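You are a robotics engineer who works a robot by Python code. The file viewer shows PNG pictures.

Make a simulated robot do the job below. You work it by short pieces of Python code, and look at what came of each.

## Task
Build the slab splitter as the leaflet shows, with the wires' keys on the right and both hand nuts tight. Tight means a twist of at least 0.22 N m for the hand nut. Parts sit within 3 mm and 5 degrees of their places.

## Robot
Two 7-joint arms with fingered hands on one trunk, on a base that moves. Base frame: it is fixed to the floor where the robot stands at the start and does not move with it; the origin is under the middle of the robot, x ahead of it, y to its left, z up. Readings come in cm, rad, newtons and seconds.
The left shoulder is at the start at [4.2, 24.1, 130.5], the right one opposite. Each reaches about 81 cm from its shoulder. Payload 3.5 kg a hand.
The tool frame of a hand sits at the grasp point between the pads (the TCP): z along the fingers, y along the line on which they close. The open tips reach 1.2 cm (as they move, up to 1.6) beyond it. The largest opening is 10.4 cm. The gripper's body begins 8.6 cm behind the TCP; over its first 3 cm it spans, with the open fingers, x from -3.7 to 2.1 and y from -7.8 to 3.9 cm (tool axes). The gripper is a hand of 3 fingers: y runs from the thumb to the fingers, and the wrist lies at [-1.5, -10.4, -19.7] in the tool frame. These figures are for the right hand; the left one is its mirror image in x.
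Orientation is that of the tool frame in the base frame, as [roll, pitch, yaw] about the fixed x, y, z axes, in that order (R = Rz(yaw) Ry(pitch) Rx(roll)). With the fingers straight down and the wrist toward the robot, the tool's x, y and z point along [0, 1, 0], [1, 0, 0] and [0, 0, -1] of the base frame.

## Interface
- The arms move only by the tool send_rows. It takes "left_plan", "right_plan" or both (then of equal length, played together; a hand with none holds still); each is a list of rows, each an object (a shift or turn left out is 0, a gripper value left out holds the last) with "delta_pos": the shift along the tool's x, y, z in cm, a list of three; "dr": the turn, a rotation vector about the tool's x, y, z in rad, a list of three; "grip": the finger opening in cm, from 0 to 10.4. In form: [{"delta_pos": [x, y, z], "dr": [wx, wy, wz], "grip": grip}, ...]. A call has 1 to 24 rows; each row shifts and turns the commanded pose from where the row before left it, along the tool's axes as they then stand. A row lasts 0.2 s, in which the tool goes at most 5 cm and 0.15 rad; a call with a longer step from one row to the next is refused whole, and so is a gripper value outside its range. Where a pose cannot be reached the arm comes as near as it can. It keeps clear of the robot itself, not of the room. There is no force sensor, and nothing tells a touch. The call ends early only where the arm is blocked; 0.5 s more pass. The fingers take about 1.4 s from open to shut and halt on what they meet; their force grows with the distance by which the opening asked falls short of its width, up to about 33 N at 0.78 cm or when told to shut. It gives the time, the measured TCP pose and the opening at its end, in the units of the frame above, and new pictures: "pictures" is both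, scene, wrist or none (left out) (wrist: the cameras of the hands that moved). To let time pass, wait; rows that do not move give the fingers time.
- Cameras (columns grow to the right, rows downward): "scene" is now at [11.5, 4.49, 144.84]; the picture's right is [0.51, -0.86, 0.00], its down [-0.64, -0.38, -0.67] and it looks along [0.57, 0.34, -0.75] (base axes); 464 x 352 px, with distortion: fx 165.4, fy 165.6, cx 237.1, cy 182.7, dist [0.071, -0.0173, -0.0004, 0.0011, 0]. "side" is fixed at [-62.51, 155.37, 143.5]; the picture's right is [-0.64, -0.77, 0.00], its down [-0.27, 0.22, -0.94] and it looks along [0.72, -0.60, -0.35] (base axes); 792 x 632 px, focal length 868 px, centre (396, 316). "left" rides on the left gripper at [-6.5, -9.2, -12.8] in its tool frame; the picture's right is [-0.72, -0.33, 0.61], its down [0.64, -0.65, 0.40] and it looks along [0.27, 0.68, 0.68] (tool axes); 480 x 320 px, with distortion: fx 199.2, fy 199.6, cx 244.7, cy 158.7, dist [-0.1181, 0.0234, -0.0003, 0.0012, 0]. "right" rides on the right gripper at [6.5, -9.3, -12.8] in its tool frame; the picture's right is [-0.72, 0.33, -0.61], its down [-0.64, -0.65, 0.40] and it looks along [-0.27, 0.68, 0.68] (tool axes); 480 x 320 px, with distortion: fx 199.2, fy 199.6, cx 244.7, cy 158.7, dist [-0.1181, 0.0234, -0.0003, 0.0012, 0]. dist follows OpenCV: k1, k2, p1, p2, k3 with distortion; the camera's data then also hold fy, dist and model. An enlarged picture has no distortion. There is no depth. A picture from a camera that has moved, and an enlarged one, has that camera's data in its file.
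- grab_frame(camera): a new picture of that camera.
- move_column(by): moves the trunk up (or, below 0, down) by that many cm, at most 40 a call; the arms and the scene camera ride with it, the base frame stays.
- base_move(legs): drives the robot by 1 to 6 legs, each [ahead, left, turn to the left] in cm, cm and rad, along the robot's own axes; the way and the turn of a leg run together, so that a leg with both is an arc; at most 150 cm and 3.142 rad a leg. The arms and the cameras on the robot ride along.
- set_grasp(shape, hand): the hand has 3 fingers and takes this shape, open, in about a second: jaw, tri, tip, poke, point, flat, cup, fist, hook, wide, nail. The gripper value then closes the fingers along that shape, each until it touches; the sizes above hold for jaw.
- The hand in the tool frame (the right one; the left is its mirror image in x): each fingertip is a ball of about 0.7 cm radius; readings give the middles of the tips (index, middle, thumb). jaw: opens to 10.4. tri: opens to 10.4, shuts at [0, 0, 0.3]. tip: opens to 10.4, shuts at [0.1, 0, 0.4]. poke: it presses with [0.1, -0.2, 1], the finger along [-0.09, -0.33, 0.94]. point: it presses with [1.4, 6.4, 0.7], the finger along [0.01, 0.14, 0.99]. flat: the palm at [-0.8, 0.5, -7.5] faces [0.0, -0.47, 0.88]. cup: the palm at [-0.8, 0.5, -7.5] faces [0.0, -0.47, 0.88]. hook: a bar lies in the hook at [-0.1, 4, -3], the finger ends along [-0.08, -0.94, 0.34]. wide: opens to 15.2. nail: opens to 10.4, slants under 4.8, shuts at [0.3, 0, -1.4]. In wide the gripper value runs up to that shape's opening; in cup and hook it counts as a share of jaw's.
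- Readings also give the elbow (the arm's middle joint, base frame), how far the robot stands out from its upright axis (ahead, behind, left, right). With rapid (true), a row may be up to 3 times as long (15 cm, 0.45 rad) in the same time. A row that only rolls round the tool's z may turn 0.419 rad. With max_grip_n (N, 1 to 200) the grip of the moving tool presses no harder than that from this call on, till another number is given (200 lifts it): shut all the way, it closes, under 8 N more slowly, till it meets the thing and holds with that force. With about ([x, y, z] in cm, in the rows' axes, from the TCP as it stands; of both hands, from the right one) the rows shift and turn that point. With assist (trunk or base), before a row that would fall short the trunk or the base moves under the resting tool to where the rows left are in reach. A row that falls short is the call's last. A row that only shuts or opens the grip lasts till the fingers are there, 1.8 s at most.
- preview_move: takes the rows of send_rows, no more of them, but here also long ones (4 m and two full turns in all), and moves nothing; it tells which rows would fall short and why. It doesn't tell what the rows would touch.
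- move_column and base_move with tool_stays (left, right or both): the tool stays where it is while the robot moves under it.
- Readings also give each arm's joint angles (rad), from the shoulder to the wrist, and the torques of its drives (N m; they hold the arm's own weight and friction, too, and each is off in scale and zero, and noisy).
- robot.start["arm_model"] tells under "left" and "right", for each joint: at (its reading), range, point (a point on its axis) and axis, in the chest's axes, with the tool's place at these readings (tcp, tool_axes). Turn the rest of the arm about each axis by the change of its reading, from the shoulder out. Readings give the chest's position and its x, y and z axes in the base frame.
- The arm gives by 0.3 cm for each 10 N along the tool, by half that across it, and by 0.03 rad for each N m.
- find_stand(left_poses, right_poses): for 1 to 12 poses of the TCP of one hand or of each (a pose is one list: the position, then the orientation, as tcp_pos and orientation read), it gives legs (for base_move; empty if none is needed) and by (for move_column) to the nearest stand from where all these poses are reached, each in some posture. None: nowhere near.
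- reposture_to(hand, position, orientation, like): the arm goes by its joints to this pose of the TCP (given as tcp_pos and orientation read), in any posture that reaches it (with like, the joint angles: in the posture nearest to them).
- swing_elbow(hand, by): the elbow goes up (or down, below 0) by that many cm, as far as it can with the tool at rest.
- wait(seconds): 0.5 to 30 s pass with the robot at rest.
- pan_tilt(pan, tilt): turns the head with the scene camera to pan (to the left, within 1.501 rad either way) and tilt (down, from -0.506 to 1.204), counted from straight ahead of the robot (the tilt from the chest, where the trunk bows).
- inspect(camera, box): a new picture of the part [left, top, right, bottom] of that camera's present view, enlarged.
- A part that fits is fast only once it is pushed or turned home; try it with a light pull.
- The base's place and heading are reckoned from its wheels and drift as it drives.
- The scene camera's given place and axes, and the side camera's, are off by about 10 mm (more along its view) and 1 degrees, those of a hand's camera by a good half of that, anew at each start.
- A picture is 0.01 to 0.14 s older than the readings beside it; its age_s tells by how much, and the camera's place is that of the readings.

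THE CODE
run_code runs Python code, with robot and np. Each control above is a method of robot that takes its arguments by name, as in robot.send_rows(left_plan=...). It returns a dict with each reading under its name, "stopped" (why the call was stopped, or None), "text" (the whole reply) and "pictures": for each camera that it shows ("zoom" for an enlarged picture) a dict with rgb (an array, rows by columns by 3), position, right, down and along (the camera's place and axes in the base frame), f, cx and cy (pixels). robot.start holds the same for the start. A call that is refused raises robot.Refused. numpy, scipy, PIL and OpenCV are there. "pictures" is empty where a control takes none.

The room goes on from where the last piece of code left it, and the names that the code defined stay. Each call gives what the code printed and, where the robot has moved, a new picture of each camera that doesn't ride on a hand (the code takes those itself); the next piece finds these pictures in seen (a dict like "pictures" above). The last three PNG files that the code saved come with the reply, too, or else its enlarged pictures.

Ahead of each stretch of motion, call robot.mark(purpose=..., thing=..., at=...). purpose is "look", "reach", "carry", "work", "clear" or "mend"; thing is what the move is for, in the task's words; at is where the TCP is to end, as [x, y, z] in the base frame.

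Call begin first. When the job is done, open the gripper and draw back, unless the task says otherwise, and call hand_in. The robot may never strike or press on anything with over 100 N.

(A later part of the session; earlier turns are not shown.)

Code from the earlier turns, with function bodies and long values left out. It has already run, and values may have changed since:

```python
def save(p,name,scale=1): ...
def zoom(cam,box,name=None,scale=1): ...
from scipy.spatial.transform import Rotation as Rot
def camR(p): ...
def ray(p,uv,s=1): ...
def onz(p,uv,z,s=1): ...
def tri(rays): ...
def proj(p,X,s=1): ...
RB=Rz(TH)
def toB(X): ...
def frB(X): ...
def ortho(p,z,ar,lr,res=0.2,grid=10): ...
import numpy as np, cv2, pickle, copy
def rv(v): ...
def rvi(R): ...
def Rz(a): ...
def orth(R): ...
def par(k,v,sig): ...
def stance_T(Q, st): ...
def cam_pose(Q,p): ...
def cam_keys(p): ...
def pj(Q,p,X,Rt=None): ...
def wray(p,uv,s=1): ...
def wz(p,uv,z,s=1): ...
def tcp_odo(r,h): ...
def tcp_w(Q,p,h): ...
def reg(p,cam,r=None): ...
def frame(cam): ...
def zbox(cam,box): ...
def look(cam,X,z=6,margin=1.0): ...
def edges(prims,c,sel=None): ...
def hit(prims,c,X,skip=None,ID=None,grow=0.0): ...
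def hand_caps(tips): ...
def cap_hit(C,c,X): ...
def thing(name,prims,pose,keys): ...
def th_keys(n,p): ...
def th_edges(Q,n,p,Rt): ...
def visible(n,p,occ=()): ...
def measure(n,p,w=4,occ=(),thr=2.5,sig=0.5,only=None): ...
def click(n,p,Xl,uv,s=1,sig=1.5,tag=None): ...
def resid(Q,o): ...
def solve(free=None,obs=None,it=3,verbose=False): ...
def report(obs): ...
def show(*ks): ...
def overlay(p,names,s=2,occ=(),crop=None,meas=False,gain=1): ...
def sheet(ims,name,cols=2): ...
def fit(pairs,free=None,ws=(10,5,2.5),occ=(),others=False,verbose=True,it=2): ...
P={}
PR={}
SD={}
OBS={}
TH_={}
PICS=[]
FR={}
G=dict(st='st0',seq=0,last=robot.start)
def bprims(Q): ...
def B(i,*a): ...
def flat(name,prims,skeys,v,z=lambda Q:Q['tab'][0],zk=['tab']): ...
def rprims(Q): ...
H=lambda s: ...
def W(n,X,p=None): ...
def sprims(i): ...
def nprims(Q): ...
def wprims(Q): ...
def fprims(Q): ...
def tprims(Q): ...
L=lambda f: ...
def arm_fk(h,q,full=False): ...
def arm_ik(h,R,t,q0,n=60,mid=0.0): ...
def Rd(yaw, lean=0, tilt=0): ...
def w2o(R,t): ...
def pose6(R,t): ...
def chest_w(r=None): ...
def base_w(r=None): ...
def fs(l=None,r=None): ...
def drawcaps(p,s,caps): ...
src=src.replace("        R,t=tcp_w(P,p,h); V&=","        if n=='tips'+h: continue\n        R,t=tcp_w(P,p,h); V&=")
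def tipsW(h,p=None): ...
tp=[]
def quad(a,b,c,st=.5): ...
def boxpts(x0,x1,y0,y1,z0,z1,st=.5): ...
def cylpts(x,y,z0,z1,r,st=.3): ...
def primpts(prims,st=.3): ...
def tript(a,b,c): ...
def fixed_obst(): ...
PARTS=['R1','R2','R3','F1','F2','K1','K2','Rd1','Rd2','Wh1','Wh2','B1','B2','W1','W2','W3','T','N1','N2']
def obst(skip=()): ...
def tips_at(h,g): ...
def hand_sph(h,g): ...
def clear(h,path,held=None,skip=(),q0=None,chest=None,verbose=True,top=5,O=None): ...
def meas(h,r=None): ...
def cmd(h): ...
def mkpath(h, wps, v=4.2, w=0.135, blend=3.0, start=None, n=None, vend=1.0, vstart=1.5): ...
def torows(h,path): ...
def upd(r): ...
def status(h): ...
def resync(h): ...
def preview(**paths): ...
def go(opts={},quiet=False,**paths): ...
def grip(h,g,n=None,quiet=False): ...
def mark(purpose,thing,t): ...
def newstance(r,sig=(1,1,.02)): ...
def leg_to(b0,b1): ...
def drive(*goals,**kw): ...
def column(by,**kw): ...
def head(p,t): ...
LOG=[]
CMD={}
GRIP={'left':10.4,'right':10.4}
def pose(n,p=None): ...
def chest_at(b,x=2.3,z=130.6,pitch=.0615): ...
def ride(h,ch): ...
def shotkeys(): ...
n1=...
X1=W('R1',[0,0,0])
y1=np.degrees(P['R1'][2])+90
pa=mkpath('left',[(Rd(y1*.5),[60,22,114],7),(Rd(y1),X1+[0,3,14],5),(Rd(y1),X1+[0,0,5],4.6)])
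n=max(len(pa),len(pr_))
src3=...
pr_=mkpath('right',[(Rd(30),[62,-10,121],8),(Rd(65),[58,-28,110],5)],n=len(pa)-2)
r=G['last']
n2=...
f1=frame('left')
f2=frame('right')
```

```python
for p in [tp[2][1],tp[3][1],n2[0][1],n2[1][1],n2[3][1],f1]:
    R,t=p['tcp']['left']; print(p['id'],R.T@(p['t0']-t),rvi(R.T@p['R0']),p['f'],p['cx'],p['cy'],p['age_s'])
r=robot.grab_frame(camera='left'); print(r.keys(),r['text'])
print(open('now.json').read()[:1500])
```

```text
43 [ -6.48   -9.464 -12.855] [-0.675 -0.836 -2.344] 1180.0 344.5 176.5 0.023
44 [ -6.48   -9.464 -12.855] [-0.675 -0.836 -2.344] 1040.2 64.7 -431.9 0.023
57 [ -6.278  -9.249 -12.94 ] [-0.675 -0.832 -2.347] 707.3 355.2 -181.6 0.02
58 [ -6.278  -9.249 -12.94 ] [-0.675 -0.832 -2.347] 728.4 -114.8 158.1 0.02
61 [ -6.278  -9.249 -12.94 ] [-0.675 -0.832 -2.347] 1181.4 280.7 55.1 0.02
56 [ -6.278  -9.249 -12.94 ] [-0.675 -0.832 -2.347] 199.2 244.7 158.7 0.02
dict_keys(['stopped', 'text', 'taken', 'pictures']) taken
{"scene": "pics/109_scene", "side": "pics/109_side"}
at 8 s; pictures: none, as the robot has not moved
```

```python
for r in [robot.start]+LOG:
    print(r['time_s'],r['left_tcp_pos'],r['left_orientation'],r['right_tcp_pos'],r['right_orientation'],r['chest position'],r['robot x, y, heading'])
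    Rc=orth(np.array(r['chest axes']).T); tc=np.array(r['chest position'])
    for h in('left','right'):
        R,t=arm_fk(h,r[h+'_joint angles']); print('    fk-read',h,(Rc@t+tc-r[h+'_tcp_pos']).round(2), rvi(Rc@R@Rot.from_euler('xyz',r[h+'_orientation']).as_matrix().T).round(4))
for h in('left','right'):
    for p in [q for q in PICS if q['cam']==h and q.get('dist') is not None]:
        R,t=p['tcp'][h]; print(h,p['seq'],R.T@(p['t0']-t),rvi(R.T@p['R0']))
    R,t=CMD[h]; p=frame(h); print(' cmd',R.T@(p['t0']-t),rvi(R.T@p['R0']))
for p in [q for q in PICS if q['cam']=='scene' and q.get('dist') is not None]: print(p['seq'],p['position'],p['right'],p['along'])
```

```text
0.0 [37.71, 42.47, 120.38] [3.139, 0.0, 1.575] [34.57, 2.29, 122.93] [-3.141, 0.001, 1.572] [2.18, -0.1, 130.59] [-0.13, 0.13, -0.005]
    fk-read left [-0.06 -0.11  0.06] [-0.002  0.    -0.002]
    fk-read right [-0.04 -0.09  0.07] [ 0.002  0.001 -0.002]
2.7 [15.38, 73.43, 120.39] [3.14, 0.001, 2.203] [36.58, 39.15, 122.9] [-3.142, 0.001, 2.202] [11.87, 18.15, 130.66] [9.76, 16.96, 0.629]
    fk-read left [ 0.14 -0.07  0.14] [ 0.    -0.001 -0.   ]
    fk-read right [ 0.08 -0.08  0.17] [ 0.001  0.003 -0.002]
4.0 [15.36, 73.47, 120.37] [3.14, 0.001, 2.203] [36.57, 39.2, 122.9] [3.141, -0.001, 2.202] [11.86, 18.2, 130.66] [9.76, 16.97, 0.629]
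    fk-read left [ 0.14 -0.06  0.14] [ 0.    -0.001  0.   ]
    fk-read right [ 0.07 -0.08  0.17] [-0.001  0.002 -0.001]
7.9 [47.34, 33.11, 90.91] [3.138, -0.001, 2.469] [63.21, 11.27, 110.03] [-3.141, 0.002, -2.951] [11.77, 18.32, 130.71] [9.76, 16.97, 0.629]
    fk-read left [-0.08  0.12  0.1 ] [-0.004 -0.     0.001]
    fk-read right [-0.06  0.11  0.04] [ 0.     0.    -0.001]
left 0 [ -6.48   -9.464 -12.855] [-0.675 -0.836 -2.344]
left 3 [ -6.278  -9.249 -12.94 ] [-0.675 -0.832 -2.347]
 cmd [ -6.541  -9.353 -12.877] [-0.676 -0.837 -2.343]
right 0 [  6.578  -9.31  -12.931] [-0.677  0.838  2.346]
right 3 [  6.609  -9.218 -12.948] [-0.677  0.837  2.347]
 cmd [  6.632  -9.246 -12.97 ] [-0.68   0.835  2.347]
0 [ 11.5    4.49 144.84] [ 0.506 -0.862  0.   ] [ 0.575  0.337 -0.746]
2 [ 20.13  24.26 144.51] [ 0.588 -0.809  0.   ] [ 0.516  0.375 -0.77 ]
3 [ 20.11  24.25 144.58] [ 0.588 -0.809  0.   ] [ 0.516  0.375 -0.77 ]
at 8 s; pictures: none, as the robot has not moved
```

```python
src+=r'''
CAMOFF={'left':np.array([-6.5,-9.25,-12.84]),'right':np.array([6.5,-9.25,-12.84])}
CAMROT={'left':rv([-.676,-.836,-2.346]),'right':rv([-.676,.836,2.346])}
def raw(cam):
    key=(cam,G['seq'])
    if key not in RAW: RAW[key]=robot.grab_frame(camera=cam)['pictures'][cam]
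    return RAW[key]
def tcp_from(p,h):
    R=orth(RB.T@camR(p))@CAMROT[h].T; return R,toB(np.array(p['position'],float))-R@CAMOFF[h]
def tcp_odo(r,h): return tcp_from(raw(h),h)
def frame(cam):
    key=(cam,G['seq'])
    if key not in FR: FR[key]=reg(raw(cam),cam)
    return FR[key]
'''
RAW={}; exec(src); open('vis.py','w').write(src)
for p in PICS:
    for h in('left','right'):
        if (h,p['seq']) in FR: p['tcp'][h]=tcp_from(FR[(h,p['seq'])],h)
for k in [k for k in OBS if len(k)==3 and k[0][:4]=='tips']: del OBS[k]
click('R1',n2[1][1],H(1),(211,159),1,1.5)
solve(it=2)
n3=[('R1',look('right',W('R1',[-5,0,1]),6)),('R1',look('right',W('R1',[6,0,1]),6)),('tipsright',look('side',tipsW('right'))),('tipsright',look('right',tipsW('right')[:2])),('tipsright',look('scene',tipsW('right'))),('tipsleft',look('right',tipsW('left'))),('W2',look('right',W('W2',[0,0,0]),4))]
fit(n2[1:]+n3[:6],ws=(8,4,2.5),others=True,it=1)
show('side','scene','left','right','tab','board','R1','toleft','toright','st1',*[k for k in P if k[0]=='n' and k[-1].isdigit()])
sheet([overlay(p,[n],1)[:320,:480] if p['cam']!='side' else overlay(p,[n],1)[150:470,150:630] for n,p in n2[1:]+n3[:2]+n3[3:]],'a.png',3)
```

```text
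R1 left 58 57 med 0.26 in 0.98
   tipsleft side 60 51 med 0.60 in 0.75
   tipsleft left 61 44 med 0.55 in 0.82
   R1 right 63 23 med 0.08 in 1.00
   R1 right 64 88 med 0.10 in 0.98
   tipsright side 65 59 med 0.71 in 0.63
   tipsright right 66 41 med 0.54 in 0.71
   tipsright scene 67 55 med 0.80 in 0.69
   tipsleft right 68 66 med 0.25 in 0.85
side [ 0.83  -0.358  1.487  0.012  0.001 -0.003 -0.001] +- [0.199 0.04  0.114 0.    0.001 0.    0.001]
scene [-0.407  0.219 -1.052 -0.006  0.005 -0.004 -0.   ] +- [0.059 0.048 0.081 0.001 0.001 0.001 0.001]
left [ 0.116 -0.134 -0.559 -0.002 -0.    -0.004  0.   ] +- [0.037 0.034 0.049 0.001 0.001 0.001 0.002]
right [-0.036 -0.373 -0.827 -0.005 -0.004 -0.007  0.   ] +- [0.041 0.044 0.074 0.002 0.001 0.001 0.002]
tab [86.021] +- [0.029]
board [60.891 30.972  0.001] +- [0.055 0.043 0.001]
R1 [57.838 -0.6   -1.295] +- [0.033 0.042 0.001]
toleft [-0.019  0.05  -0.021 -0.009 -0.003  0.023  0.019 -0.026 -0.045] +- [0.027 0.027 0.027 0.027 0.027 0.026 0.029 0.028 0.027]
toright [-0.059  0.008  0.063  0.035 -0.043 -0.023  0.008  0.011  0.009] +- [0.026 0.027 0.027 0.026 0.028 0.028 0.029 0.029 0.027]
st1 [ 0.275  0.053 -0.001] +- [0.04  0.054 0.001]
nscene0 [ 0.01  -0.01  -0.006 -0.    -0.    -0.001] +- [0.028 0.028 0.026 0.001 0.001 0.001]
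nleft0 [ 0.006  0.012  0.022  0.    -0.     0.001] +- [0.027 0.028 0.022 0.001 0.001 0.001]
nright0 [-0.014 -0.     0.016  0.001  0.001 -0.001] +- [0.027 0.029 0.022 0.001 0.001 0.001]
nscene2 [-0.012  0.009  0.006  0.     0.     0.   ] +- [0.028 0.028 0.026 0.001 0.001 0.001]
nleft2 [0. 0. 0. 0. 0. 0.] +- None
nright2 [0. 0. 0. 0. 0. 0.] +- None
nscene3 [ 0.001  0.001  0.001 -0.     0.     0.   ] +- [0.029 0.029 0.029 0.001 0.001 0.001]
nleft3 [ 0.013 -0.014 -0.006 -0.    -0.    -0.001] +- [0.026 0.027 0.022 0.001 0.001 0.001]
nright3 [-0.002  0.004 -0.033  0.001 -0.     0.   ] +- [0.027 0.028 0.022 0.001 0.001 0.001]
at 8 s; pictures: a.png
```

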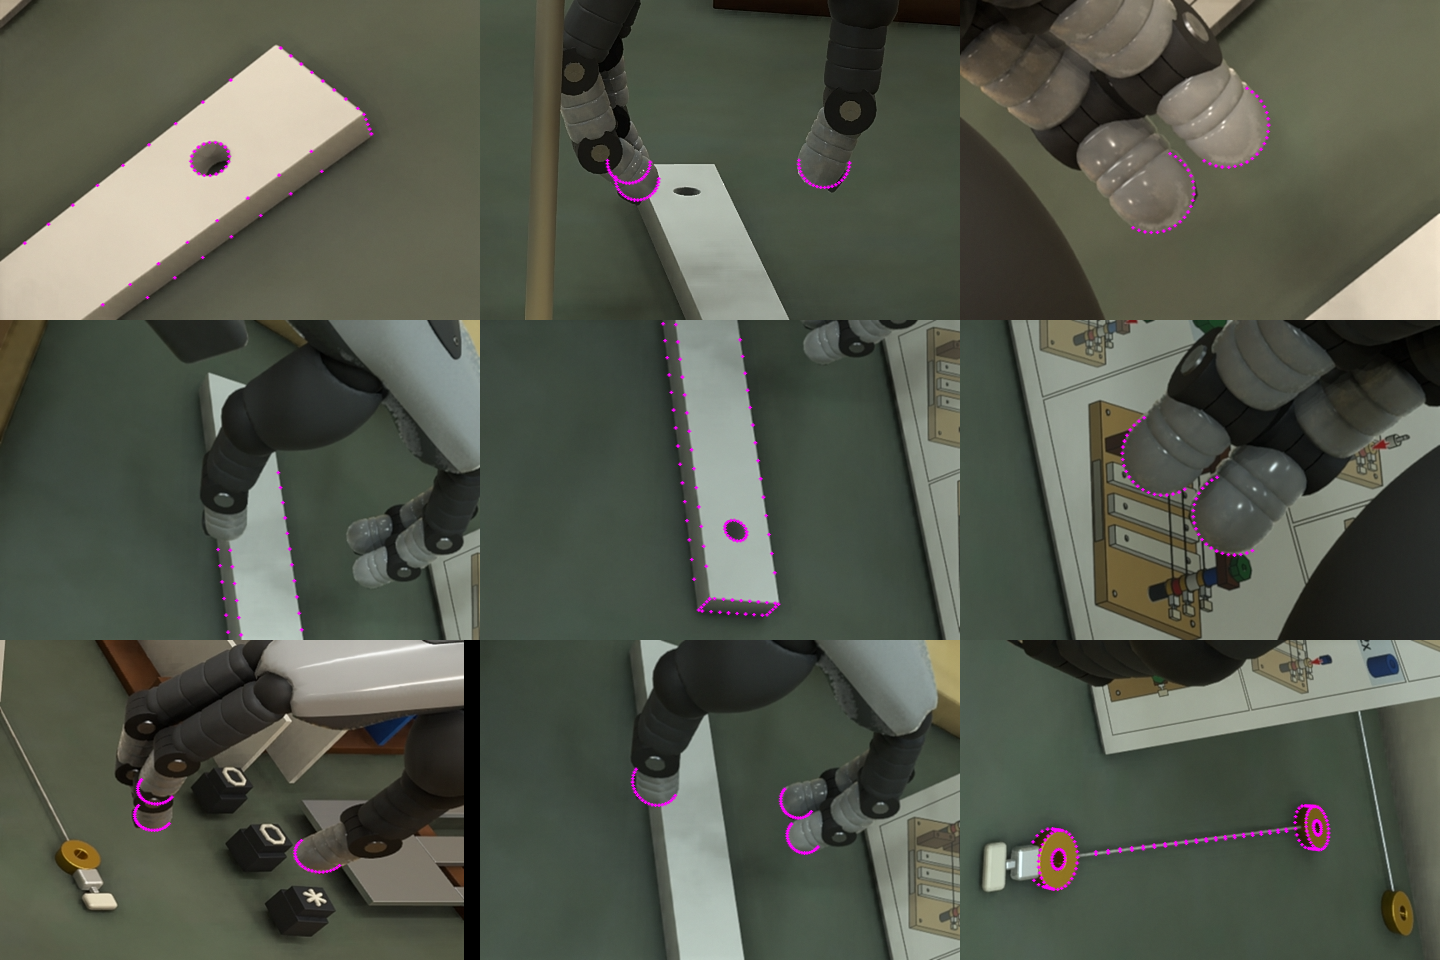

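```python
src4=r'''
def archive(n):
    k='%s@%d'%(n,len(TH_)); TH_[k]=TH_[n]
    for key in list(OBS):
        if key[0]==n: o=OBS.pop(key); o['n']=k; OBS[(k,)+key[1:]]=o
    return k
def shape_keys(n): return [k for k in TH_[n]['keys'] if k in('rs','bs','bp','fs','ss','ws','ts','ns')]
def take(n,h,sig=(.25,.15,.15,.06,.06,.04)):
    p=frame(h); R,t=TH_[n]['pose'](P,p); Rh,th=tcp_w(P,p,h); pr=TH_[n]['prims']; sk=shape_keys(n); archive(n)
    R0,t0=Rh.T@R,Rh.T@(t-th); k='%s_h%d'%(n,len(TH_)); par(k,np.zeros(6),sig)
    def inhand(Q): dR=rv(Q[k][3:]); return dR@R0,dR@t0+Q[k][:3]
    def ps(Q,p): Rh,th=tcp_w(Q,p,h); a,b=inhand(Q); return Rh@a,Rh@b+th
    thing(n,pr,ps,[k]+sk); TH_[n].update(hand=h,k=k,inhand=inhand)
def put(n,R0,t0,sig=(.1,.1,.3,.02,.02,.02)):
    # R0,t0: in the board's frame
    pr=TH_[n]['prims']; sk=shape_keys(n); archive(n); k='%s_p%d'%(n,len(TH_)); par(k,np.zeros(6),sig); t0=np.array(t0,float)
    def local(Q): return rv(Q[k][3:])@R0,t0+Q[k][:3]
    def ps(Q,p): Rb,tb=TH_['board']['pose'](Q,p); a,b=local(Q); return Rb@a,Rb@b+tb
    thing(n,pr,ps,[k]+sk+['tab','board','bs']); TH_[n].update(k=k,local=local)
def hand_for(n,R,t):
    a,b=TH_[n]['inhand'](P); Rh=R@a.T; return Rh,np.array(t)-Rh@b
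def onboard(R,t):
    Rb,tb=TH_['board']['pose'](P,None); return Rb@R,Rb@np.array(t,float)+tb
def inboard(n,R0=np.eye(3)):
    Rb,tb=TH_['board']['pose'](P,None); R,t=pose(n); return Rb.T@(t-tb),np.degrees(rvi(Rb.T@R@R0.T))
def heldpts(n,st=.8):
    a,b=TH_[n]['inhand'](P); return primpts(TH_[n]['prims'](P),st)@a.T+b
def crop(p,names,occ=(),s=1):
    im=overlay(p,names,s,occ)
    if p['cam']=='side': im=cv2.resize(im,None,fx=.6,fy=.6,interpolation=cv2.INTER_AREA)
    return im
def plain(p): return crop(p,[])
def torques(h): return np.array(G['last'][h+'_joint torques'])
def status(h):
    R,t=meas(h); Rc,tc=cmd(h); r=G['last']
    print(' ',h,'t=%.1f'%r['time_s'],'at',t.round(2),'off',(t-tc).round(2),cv2.Rodrigues(R@Rc.T)[0].ravel().round(4),'open',r[h+'_opening'],'q',np.round(r[h+'_joint angles'],2))
'''
open('obj.py','w').write(src4); exec(src4)
for h in GRIP: resync(h)
tz=P['tab'][0]; y1=np.degrees(P['R1'][2])+90; Rg=Rd(y1); Xg=W('R1',[0,0,0])+[0,0,1.27]-Rg@[.12,0,0]
mark('reach','first runner',Xg)
go(left=mkpath('left',[(Rg,Xg,4.2)],v=2,vend=.7))
grip('left',0,20); status('left'); take('R1','left')
```

```text
left t=8.9 at [58.06 -0.66 87.25] off [ 0.19  0.05 -0.04] [0.004 0.001 0.002] open 4.27 q [ 0.93 -0.12 -1.63  1.38  0.26 -1.65  1.84]
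  grip left 2.97 [[-0.6, 1.99, 0.43], [1.04, 1.93, 0.35], [0.04, -2.3, 0.21]] None
  left t=9.8 at [58.07 -0.61 87.27] off [ 0.2   0.1  -0.02] [0.004 0.    0.003] open 2.97 q [ 0.93 -0.12 -1.63  1.38  0.26 -1.66  1.84]
at 10 s; pictures: scene, side
```

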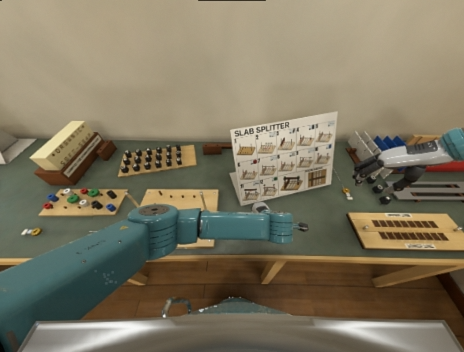

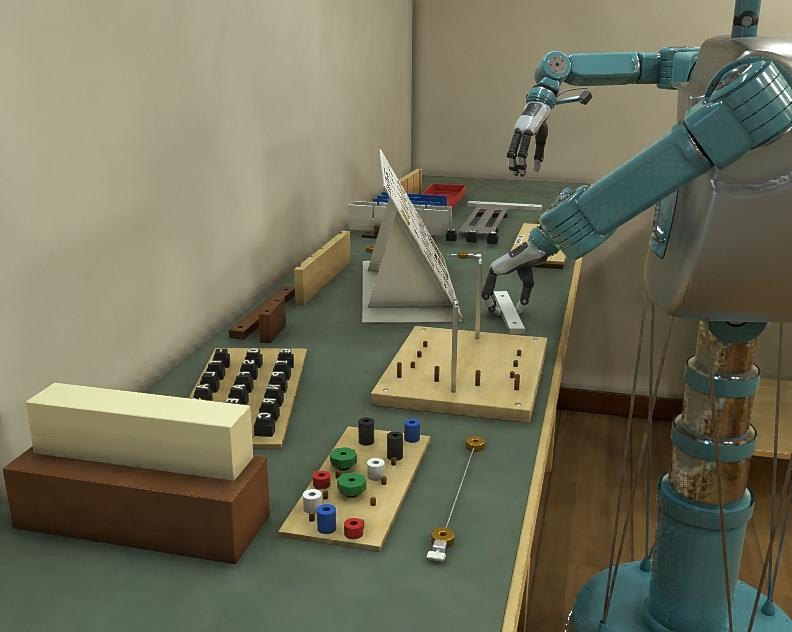

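```python
Rt,tt=onboard(Rz(np.pi),[0,-5.4,2.0]); Rh,th=hand_for('R1',Rt,tt); t0=cmd('left')[1]
pb=mkpath('left',[(None,t0+[0,0,6]),(Rd(-15),[57,4,107]),(Rd(-75),[60,22,108.5]),(Rh,th+[0,.6,13]),(Rh,th,None,3)],blend=3)
clear('left',pb,heldpts('R1'),top=7); r=preview(left=pb)
if 'every row is in reach' in r['text']:
    mark('carry','first runner',th); go(left=pb)
    n4=[('R1',look('left',W('R1',[s*8,0,0]),4)) for s in(1,-1)]+[('R1',look('side',W('R1',[s*7,0,-1]))) for s in(1,-1)]+[('R1',look('scene',W('R1',[0,0,0]),5)),('R1',look('right',W('R1',[0,0,0]),6))]
    sheet([crop(p,[n,'board'],['R1','board']) for n,p in n4],'a.png',3)
```

```text
left rows 21 ik err 0.00 limit (0.19, 6) q [ 0.98  0.83 -1.28  1.61  1.68 -0.98 -1.03] elbow [ 41.  53. 118.] | [('board', 0.7, 'index', 20), ('board', 1.0, 'HELD', 20), ('board', 1.2, 'palm', 20), ('table', 1.6, 'HELD', 0), ('table', 1.7, 'index', 0), ('leaflet', 6.8, 'middle', 0), ('leaflet', 8.4, 'HELD', 0)]
preview: every row is in reach ; left fingertips at the last pose, as now bent (base frame): [[34.8, 54.1, 90.9], [36.1, 55.2, 90.9], [32.7, 57.9, 91.0]]
  left t=14.4 at [60.8  25.44 91.22] off [-0.02  0.09 -0.21] [-0.003 -0.001  0.006] open 2.25 q [ 0.97  0.84 -1.28  1.6   1.69 -0.97 -1.04]
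at 14 s; pictures: scene, side, a.png
```

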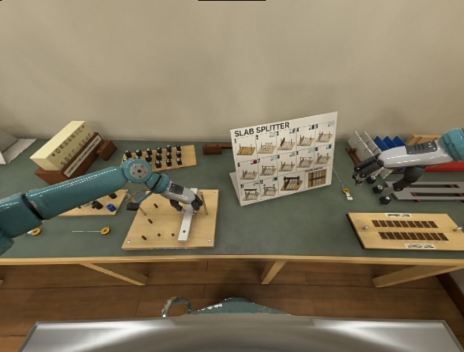

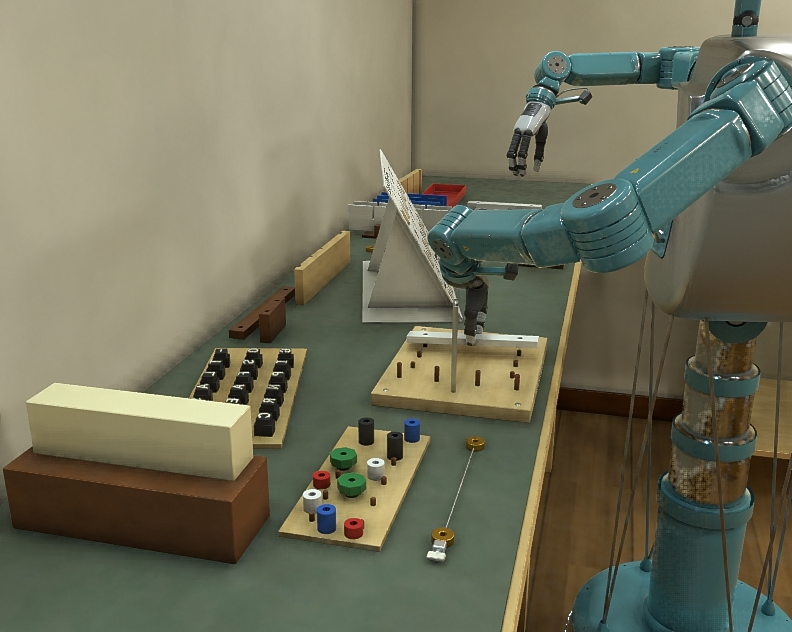

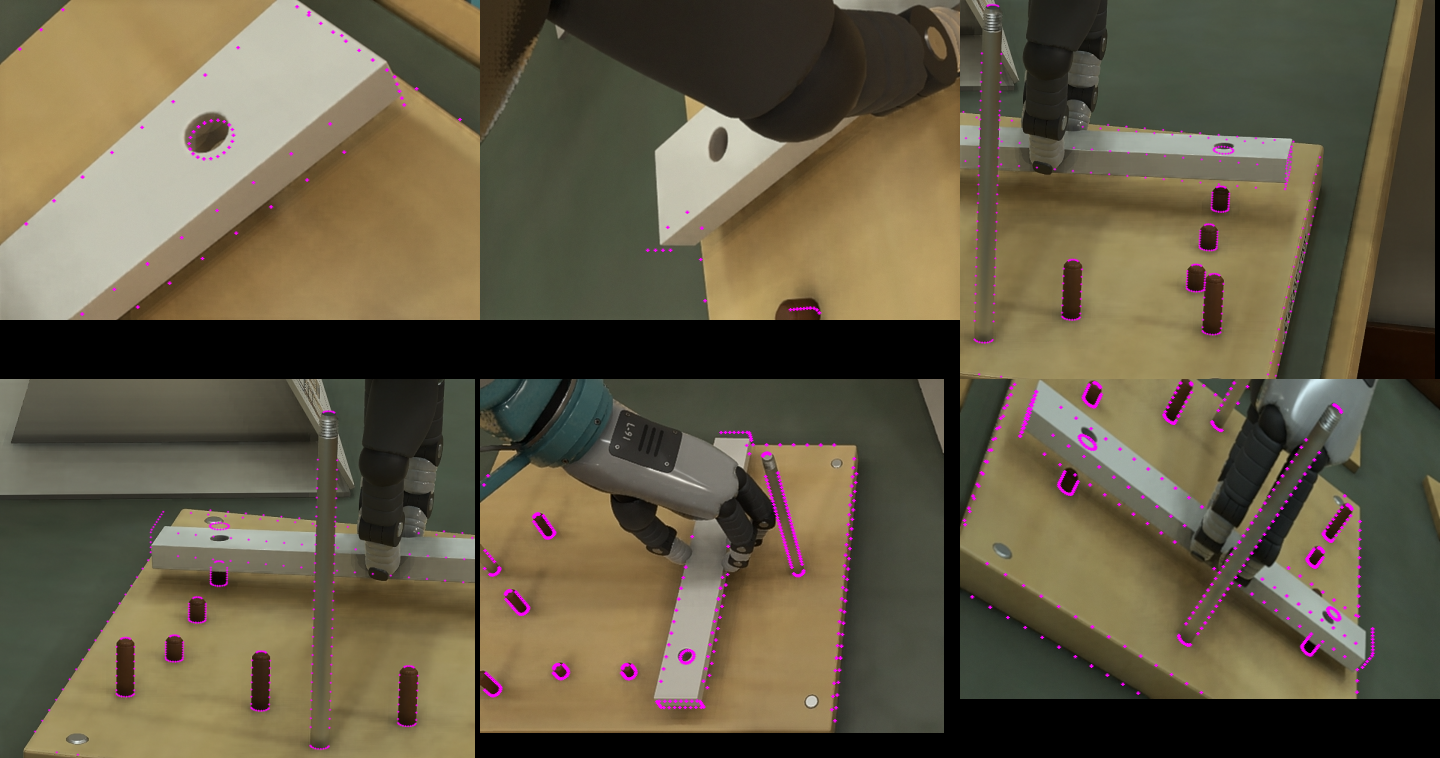

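```python
print(G['last']['left_fingertips'])
k=TH_['R1']['k']
fit(n4,[k],ws=(16,8,4),occ=['board'],verbose=False)
n5=[('board',p) for _,p in n4 if p['cam'] in('scene','right')]+[('board',look('left',W('board',[-8,1,1]),3.5)),('board',look('left',W('board',[8,3,1]),3.5))]
fit(n4+n5,[k]+shotkeys()[1:],ws=(5,2.5),occ=['board','R1'])
solve(it=1)
show(k,'left','right','scene','board','tab','rs',*shotkeys()); print(inboard('R1',Rz(np.pi)))
g1=look('scene',tipsW('left'));g2=look('left',tipsW('left'),4);g3=look('right',tipsW('left'))
sheet([crop(p,['R1','board'],['R1','board']) for p in (n4[0][1],n5[2][1],n5[3][1],g1,g2,g3)],'a.png',3)
```

```text
[[-0.68, 1.67, 0.4], [1.09, 1.65, 0.43], [0.02, -2.07, 0.2]]
   R1 left 73 48 med 1.03 in 0.50
   R1 left 74 5 med 0.67 in 0.80
   R1 side 76 83 med 0.50 in 0.73
   R1 side 77 41 med 1.29 in 0.29
   R1 scene 78 87 med 0.60 in 0.72
   R1 right 80 136 med 0.80 in 0.54
   board scene 78 298 med 0.20 in 0.97
   board right 80 329 med 0.27 in 0.89
   board left 81 47 med 1.12 in 0.45
   board left 82 29 med 1.10 in 0.48
R1_h23 [-0.017  0.024  0.061 -0.014 -0.042  0.007] +- [0.023 0.024 0.031 0.006 0.001 0.002]
left [ 0.146 -0.137 -0.543 -0.002 -0.001 -0.003 -0.001] +- [0.032 0.031 0.037 0.001 0.001 0.001 0.001]
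right [-0.042 -0.39  -0.84  -0.006 -0.004 -0.007  0.   ] +- [0.035 0.038 0.065 0.001 0.001 0.001 0.002]
scene [-0.381  0.228 -1.053 -0.006  0.005 -0.005 -0.   ] +- [0.051 0.045 0.076 0.001 0.001 0.001 0.001]
board [60.873 30.968  0.001] +- [0.046 0.039 0.001]
tab [86.022] +- [0.028]
rs [11.     1.393  1.148  0.446] +- [0.    0.003 0.007 0.004]
st1 [ 0.265  0.069 -0.001] +- [0.032 0.044 0.001]
nscene6 [-0.001  0.    -0.007 -0.     0.     0.001] +- [0.028 0.027 0.028 0.001 0.001 0.001]
nleft6 [-0.005  0.007 -0.011 -0.    -0.001 -0.001] +- [0.027 0.026 0.022 0.001 0.001 0.001]
nright6 [-0.001  0.005 -0.006 -0.001 -0.001  0.   ] +- [0.027 0.028 0.028 0.001 0.001 0.001]
(array([-0.081, -5.338,  1.714]), array([-1.008,  2.285, -0.145]))
at 14 s; pictures: a.png
```

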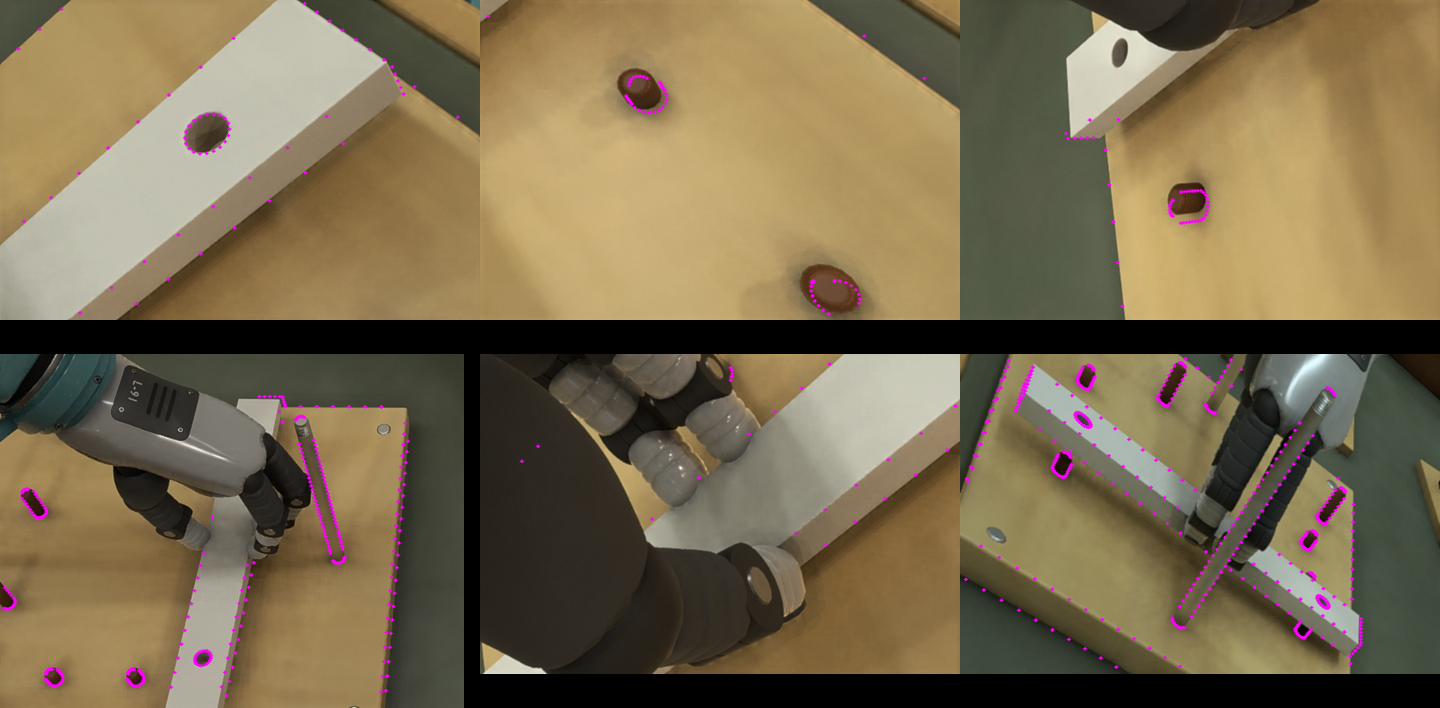

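```python
src=src.replace("op=abs(tip[1]); a=tip+np.array([0,sg*(1.6-.2*op),-1.8]); b=tip+np.array([0,sg*(3.2-.45*op),-4.0])","op=abs(tip[1]); f=1 if sg>0 else .65; a=tip+np.array([0,sg*f*(1.6-.2*op),-1.6]); b=tip+np.array([0,sg*f*(3.2-.45*op),-4.0])")
src=src.replace("kt=np.array([0,-4.0,-8.5])","kt=np.array([0,-3.2,-8.5])").replace("C+= [(tip,a,.85),(a,b,1.1),(b,k,1.4 if sg>0 else 1.8)]","C+= [(tip,a,.85),(a,b,1.0),(b,k,1.1 if sg>0 else 1.5)]")
src=src.replace("np.array([-.8*s,-5,-12]),3.2),(np.array([-.8*s,-5,-12.]),np.array([-1.5*s,-10.4,-19.7]),4.2)]","np.array([-.8*s,-5,-12]),2.3),(np.array([-1.5*s,-6,-13.8]),np.array([-1.5*s,-10.4,-19.7]),3.7)]")
src=src.replace("par(k,np.zeros(6),[.03,.03,.03,.0012,.0012,.0012])","par(k,np.zeros(6),[.1,.1,.1,.0025,.0025,.0025])")
exec(src); open('vis.py','w').write(src)
for kk in P:
    if kk[0]=='n' and kk[-1].isdigit(): PR[kk][1][:]=[.1,.1,.1,.0025,.0025,.0025]
n6=n4+n5+[('R1',n5[3][1]),('R1',g2),('R1',g1),('board',g1)]
fit(n6,[k]+shotkeys()[1:],ws=(14,8,4,2.5),occ=['board','R1'],verbose=False)
solve(it=2); fit(n6,[k]+shotkeys()[1:],ws=(2.5,),occ=['board','R1'])
show(k,'left','right','scene','side','board','tab','rs','st1',*[k for k in P if k[0]=='n' and k[-1].isdigit() and k in SD]); print(inboard('R1',Rz(np.pi)))
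sheet([crop(p,['R1','board'],['R1','board']) for p in (n4[0][1],n5[2][1],n5[3][1],n4[2][1],g2,n4[3][1])],'a.png',3)
```

```text
R1 left 73 55 med 0.21 in 0.93
   R1 left 74 37 med 0.13 in 1.00
   R1 side 76 89 med 0.18 in 0.93
   R1 side 77 76 med 0.24 in 0.97
   R1 scene 78 99 med 0.08 in 0.99
   R1 right 80 136 med 0.19 in 0.96
   board scene 78 301 med 0.12 in 0.96
   board right 80 335 med 0.20 in 0.92
   board left 81 66 med 0.16 in 0.98
   board left 82 37 med 0.21 in 0.81
   R1 left 82 37 med 0.10 in 1.00
   R1 left 84 17 med 0.24 in 1.00
   R1 scene 83 73 med 0.10 in 0.99
   board scene 83 240 med 0.12 in 0.95
R1_h23 [-0.015  0.06   0.201  0.025 -0.05   0.003] +- [0.005 0.006 0.008 0.003 0.001 0.001]
left [ 0.126 -0.12  -0.589 -0.002 -0.001 -0.005  0.001] +- [0.041 0.04  0.046 0.002 0.002 0.002 0.001]
right [-0.043 -0.4   -0.838 -0.006 -0.004 -0.007 -0.   ] +- [0.045 0.048 0.07  0.002 0.002 0.002 0.002]
scene [-0.424  0.244 -1.083 -0.006  0.006 -0.004 -0.   ] +- [0.091 0.084 0.101 0.002 0.002 0.002 0.001]
side [ 0.805 -0.357  1.454  0.012  0.002 -0.003 -0.001] +- [0.3   0.062 0.142 0.    0.002 0.001 0.001]
board [60.888 31.003  0.   ] +- [0.093 0.086 0.002]
tab [86.012] +- [0.05]
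rs [11.     1.393  1.156  0.448] +- [0.    0.003 0.006 0.003]
st1 [0.239 0.103 0.   ] +- [0.078 0.093 0.002]
nscene0 [ 0.023  0.003 -0.002  0.     0.    -0.   ] +- [0.079 0.082 0.063 0.001 0.002 0.002]
nleft0 [0.022 0.019 0.031 0.001 0.    0.001] +- [0.072 0.077 0.048 0.002 0.001 0.002]
nright0 [-0.027 -0.011  0.021  0.002  0.001 -0.001] +- [0.073 0.087 0.049 0.002 0.002 0.002]
nscene2 [-0.009 -0.009  0.005  0.    -0.    -0.   ] +- [0.073 0.07  0.065 0.001 0.002 0.001]
nscene3 [ 0.003  0.001  0.003 -0.001  0.     0.001] +- [0.09  0.089 0.091 0.002 0.002 0.002]
nleft3 [ 0.051 -0.061 -0.006 -0.     0.    -0.001] +- [0.061 0.064 0.05  0.002 0.002 0.002]
nright3 [-0.013 -0.061 -0.056  0.001 -0.001 -0.   ] +- [0.065 0.072 0.051 0.002 0.002 0.002]
nscene6 [-0.023  0.008 -0.003 -0.    -0.    -0.   ] +- [0.057 0.051 0.049 0.001 0.001 0.001]
nleft6 [0.012 0.111 0.039 0.    0.    0.002] +- [0.016 0.026 0.016 0.002 0.001 0.   ]
nright6 [-0.021  0.025 -0.029 -0.001 -0.001 -0.001] +- [0.047 0.048 0.059 0.001 0.001 0.001]
(array([-0.108, -5.16 ,  1.626]), array([1.216, 2.867, 0.364]))
at 14 s; pictures: a.png
```

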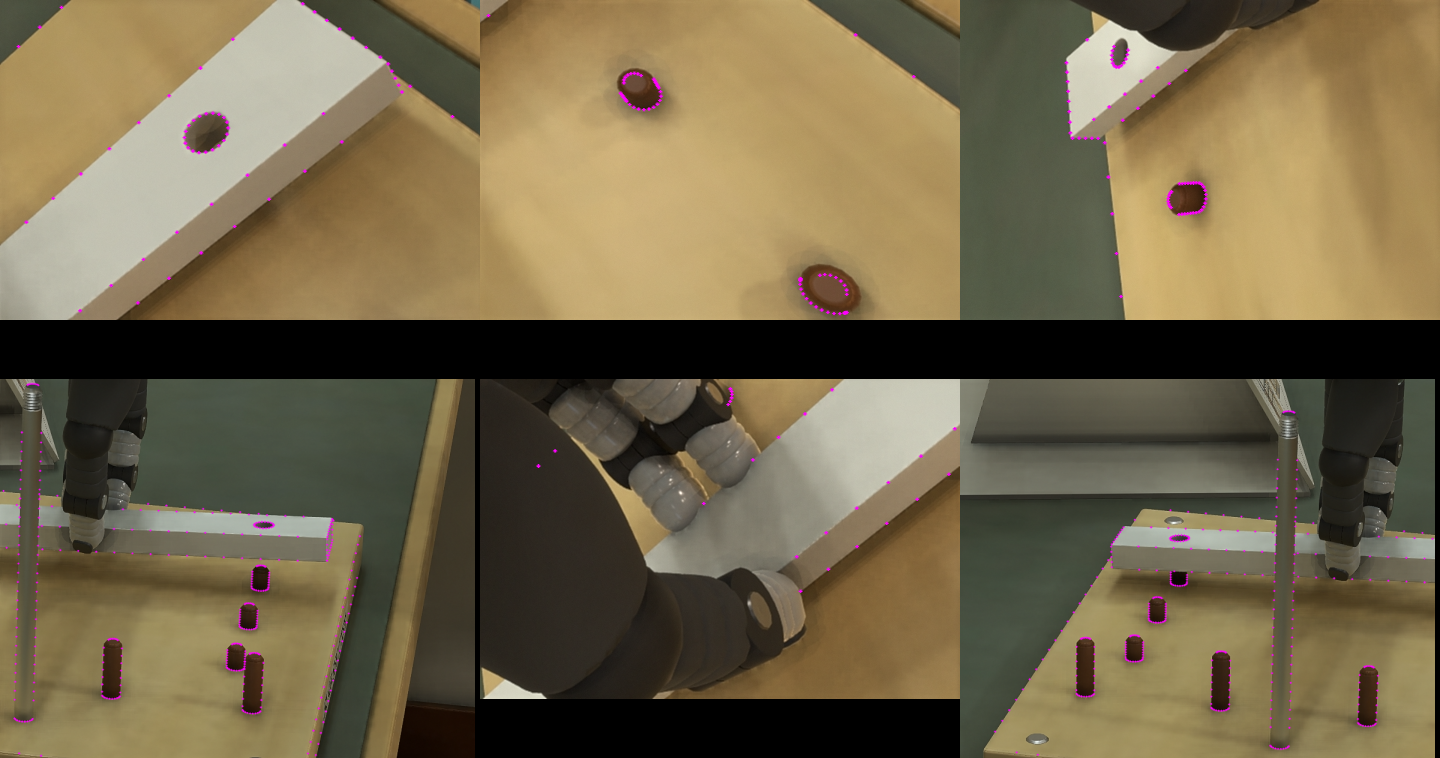

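```python
src4+=r'''
def aim(n,R,t):
    h=TH_[n]['hand']; p=frame(h); Rw,tw=tcp_w(P,p,h); Rh,th=hand_for(n,R,t); Rc,tc=cmd(h); return Rh@Rw.T@Rc,tc+(th-tw)
def aimh(h,R,t):
    Rw,tw=tcp_w(P,frame(h),h); Rc,tc=cmd(h); return R@Rw.T@Rc,tc+(np.array(t)-tw)
def relax(n,sig=(.1,.1,.1,.03,.03,.02)):
    # the part may have moved in the hand or on the board: new parameters, starting from the old
    T=TH_[n]
    if 'hand' in T:
        R0,t0=T['inhand'](P); h=T['hand']; pr=T['prims']; sk=shape_keys(n); archive(n); k='%s_h%d'%(n,len(TH_)); par(k,np.zeros(6),sig)
        def inhand(Q): dR=rv(Q[k][3:]); return dR@R0,dR@t0+Q[k][:3]
        def ps(Q,p): Rh,th=tcp_w(Q,p,h); a,b=inhand(Q); return Rh@a,Rh@b+th
        thing(n,pr,ps,[k]+sk); TH_[n].update(hand=h,k=k,inhand=inhand)
    else: put(n,*T['local'](P),sig)
def quality(pairs):
    o=[]
    for n,p in pairs:
        if (n,p['id']) in OBS: r=resid(P,OBS[(n,p['id'])]); o.append('%s/%s %d:%.2f'%(n,p['cam'][:2],len(r),np.median(np.abs(r))))
    print('  fit',' '.join(o))
def check(n,pics,R0=np.eye(3),ws=(10,5,2.5),ref=('board',),name='a.png',nshow=6,extra=()):
    occ=list(dict.fromkeys(list(ref)+[n]+[m for m in PARTS if 'local' in TH_[m]])); pairs=[(n,p) for p in pics]+[(m,p) for m in ref for p in pics if p['cam']!='side']
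    keys=[TH_[n].get('k',n)]+shotkeys()[1:]+list(extra)
    for w in ws:
        for m,p in pairs: measure(m,p,w,occ)
        solve(keys,[OBS[(m,p['id'])] for m,p in pairs if (m,p['id']) in OBS],2)
    quality(pairs); t,r=inboard(n,R0); print(' ',n,'at',t,'deg',r.round(2),'| k',P[keys[0]],'sd',SD[keys[0]][:3])
    if name: sheet([crop(p,[n]+list(ref),occ) for p in pics[:nshow]],name,3)
    return t,r
'''
exec(src4); open('obj.py','w').write(src4)
Rh,th=aim('R1',*onboard(Rz(np.pi),[0,-5.4,1.2])); mark('carry','first runner',th)
go(left=mkpath('left',[(Rh,th)],v=.6,w=.04,n=3))
relax('R1')
def runner_pics(n,h,other=True):
    o='right' if h=='left' else 'left'; e=1 if W(n,[1,0,0])[0]<W(n,[0,0,0])[0] else -1
    L=[look(h,W(n,[e*8,0,0])+[0,2 if h=='left' else -2,0],3),look(h,W(n,[-e*8,0,0])+[0,3 if h=='left' else -3,0],3.5),look('scene',W(n,[0,0,0]),5),look('side',W(n,[7,0,-1])),look('side',W(n,[-7,0,-1]))]
    return L+([look(o,W(n,[0,0,0]),6)] if other else [])
check('R1',runner_pics('R1','left'),Rz(np.pi),ws=(6,3,2),name=None); show(*shotkeys())
```

```text
left t=15.5 at [60.89 25.38 90.93] off [ 0.08  0.15 -0.08] [-0.    -0.004  0.006] open 2.25 q [ 0.95  0.85 -1.27  1.63  1.67 -0.92 -1.07]
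  fit R1/le 64:0.17 R1/le 37:0.14 R1/sc 107:0.10 R1/si 89:0.15 R1/si 76:0.19 R1/ri 139:0.16 board/le 41:0.25 board/le 37:0.20 board/sc 314:0.13 board/ri 316:0.25
  R1 at [ 0.046 -5.456  1.301] deg [ 0.23 -0.08 -0.05] | k [-0.002 -0.005 -0.006  0.002 -0.     0.   ] sd [0.006 0.008 0.01 ]
st1 [0.239 0.103 0.   ] +- [0.078 0.093 0.002]
nscene7 [-0.023  0.012 -0.001 -0.    -0.     0.   ] +- [0.068 0.063 0.061 0.001 0.001 0.001]
nleft7 [-0.02   0.002  0.001 -0.001  0.002  0.002] +- [0.021 0.024 0.021 0.002 0.001 0.001]
nright7 [-0.006  0.04  -0.023 -0.001 -0.    -0.001] +- [0.048 0.048 0.059 0.001 0.001 0.001]
at 15 s; pictures: scene, side, 152_zoom.png, 153_zoom.png, 154_zoom.png
```

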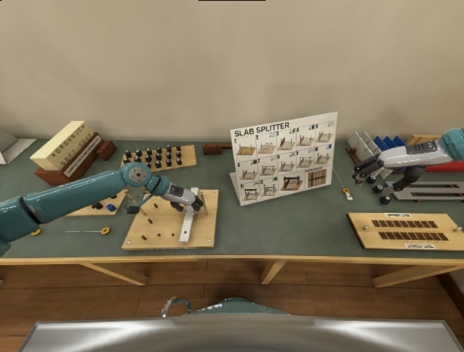

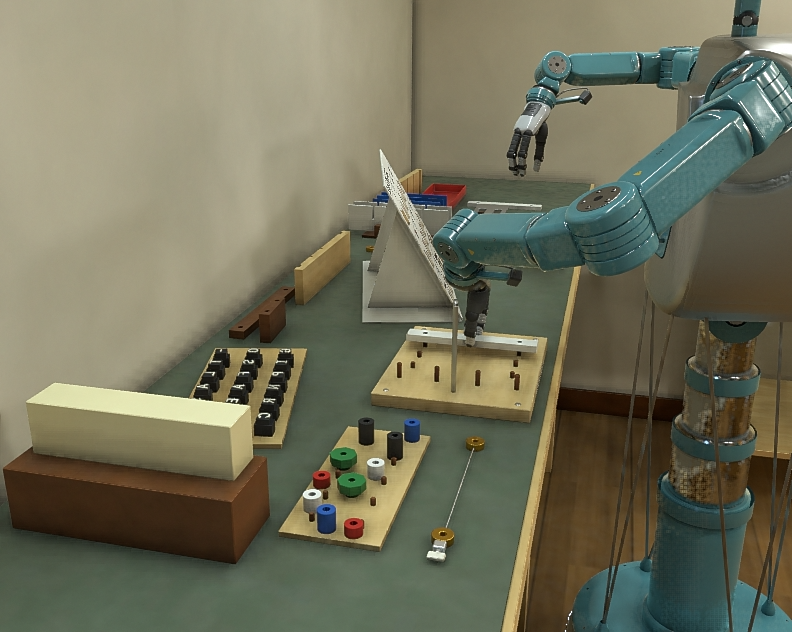

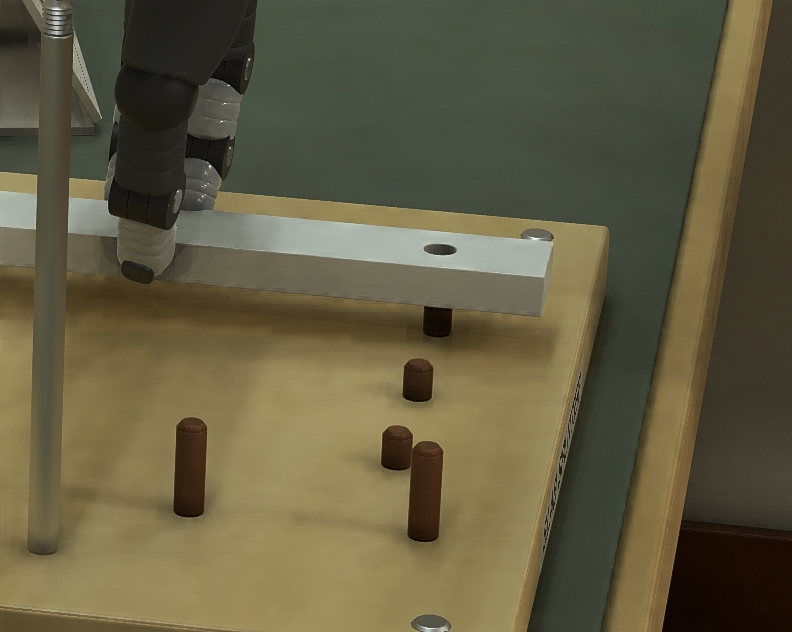

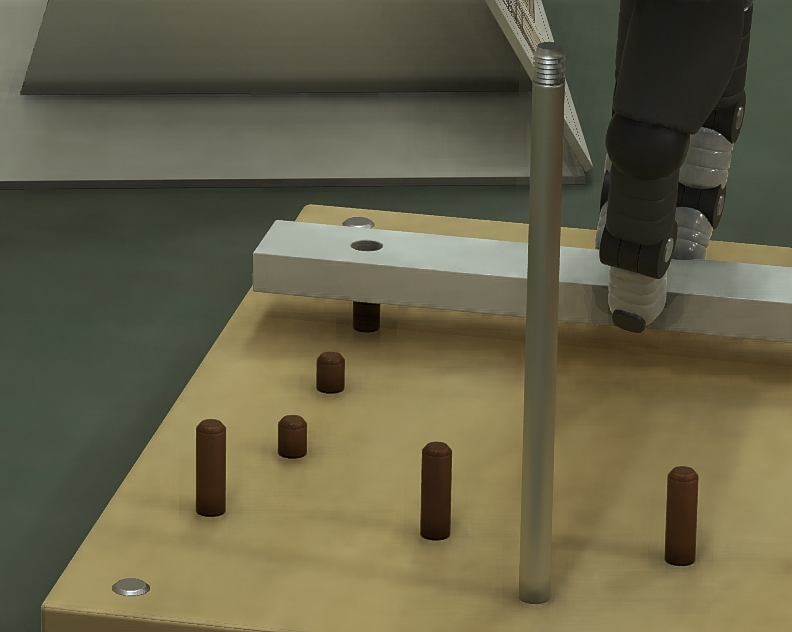

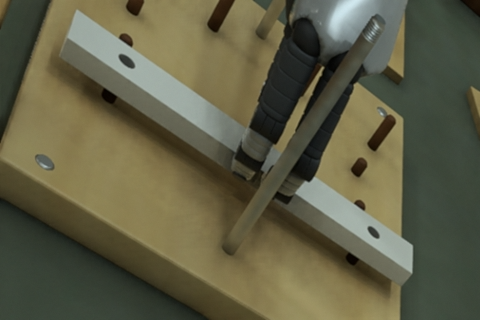

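```python
def tiny(): save(np.zeros((8,8,3),np.uint8),'a.png')
Rh,th=aim('R1',*onboard(Rz(np.pi),[0,-5.4,-.05])); mark('work','first runner',th); T0=torques('left')
go(left=mkpath('left',[(Rh,th)],v=.4,n=4)); print(torques('left')-T0)
relax('R1',(.15,.15,.3,.03,.03,.02))
check('R1',runner_pics('R1','left'),Rz(np.pi),ws=(8,4,2),nshow=3);
```

```text
left t=16.5 at [60.79 25.36 89.59] off [ 0.03  0.07 -0.07] [ 0.003 -0.005  0.003] open 2.25 q [ 0.92  0.84 -1.28  1.6   1.67 -0.9  -1.1 ]
[ 0.09 -0.25 -0.19  0.11  0.02 -0.01  0.02]
  fit R1/le 62:0.18 R1/le 38:0.08 R1/sc 109:0.10 R1/si 88:0.16 R1/si 75:0.17 R1/ri 139:0.29 board/le 39:0.21 board/le 37:0.22 board/sc 310:0.12 board/ri 301:0.26
  R1 at [-0.023 -5.417  0.023] deg [-0.19 -0.01  0.37] | k [ 0.046 -0.017 -0.023 -0.007 -0.002 -0.009] sd [0.005 0.008 0.01 ]
at 17 s; pictures: scene, side, a.png
```

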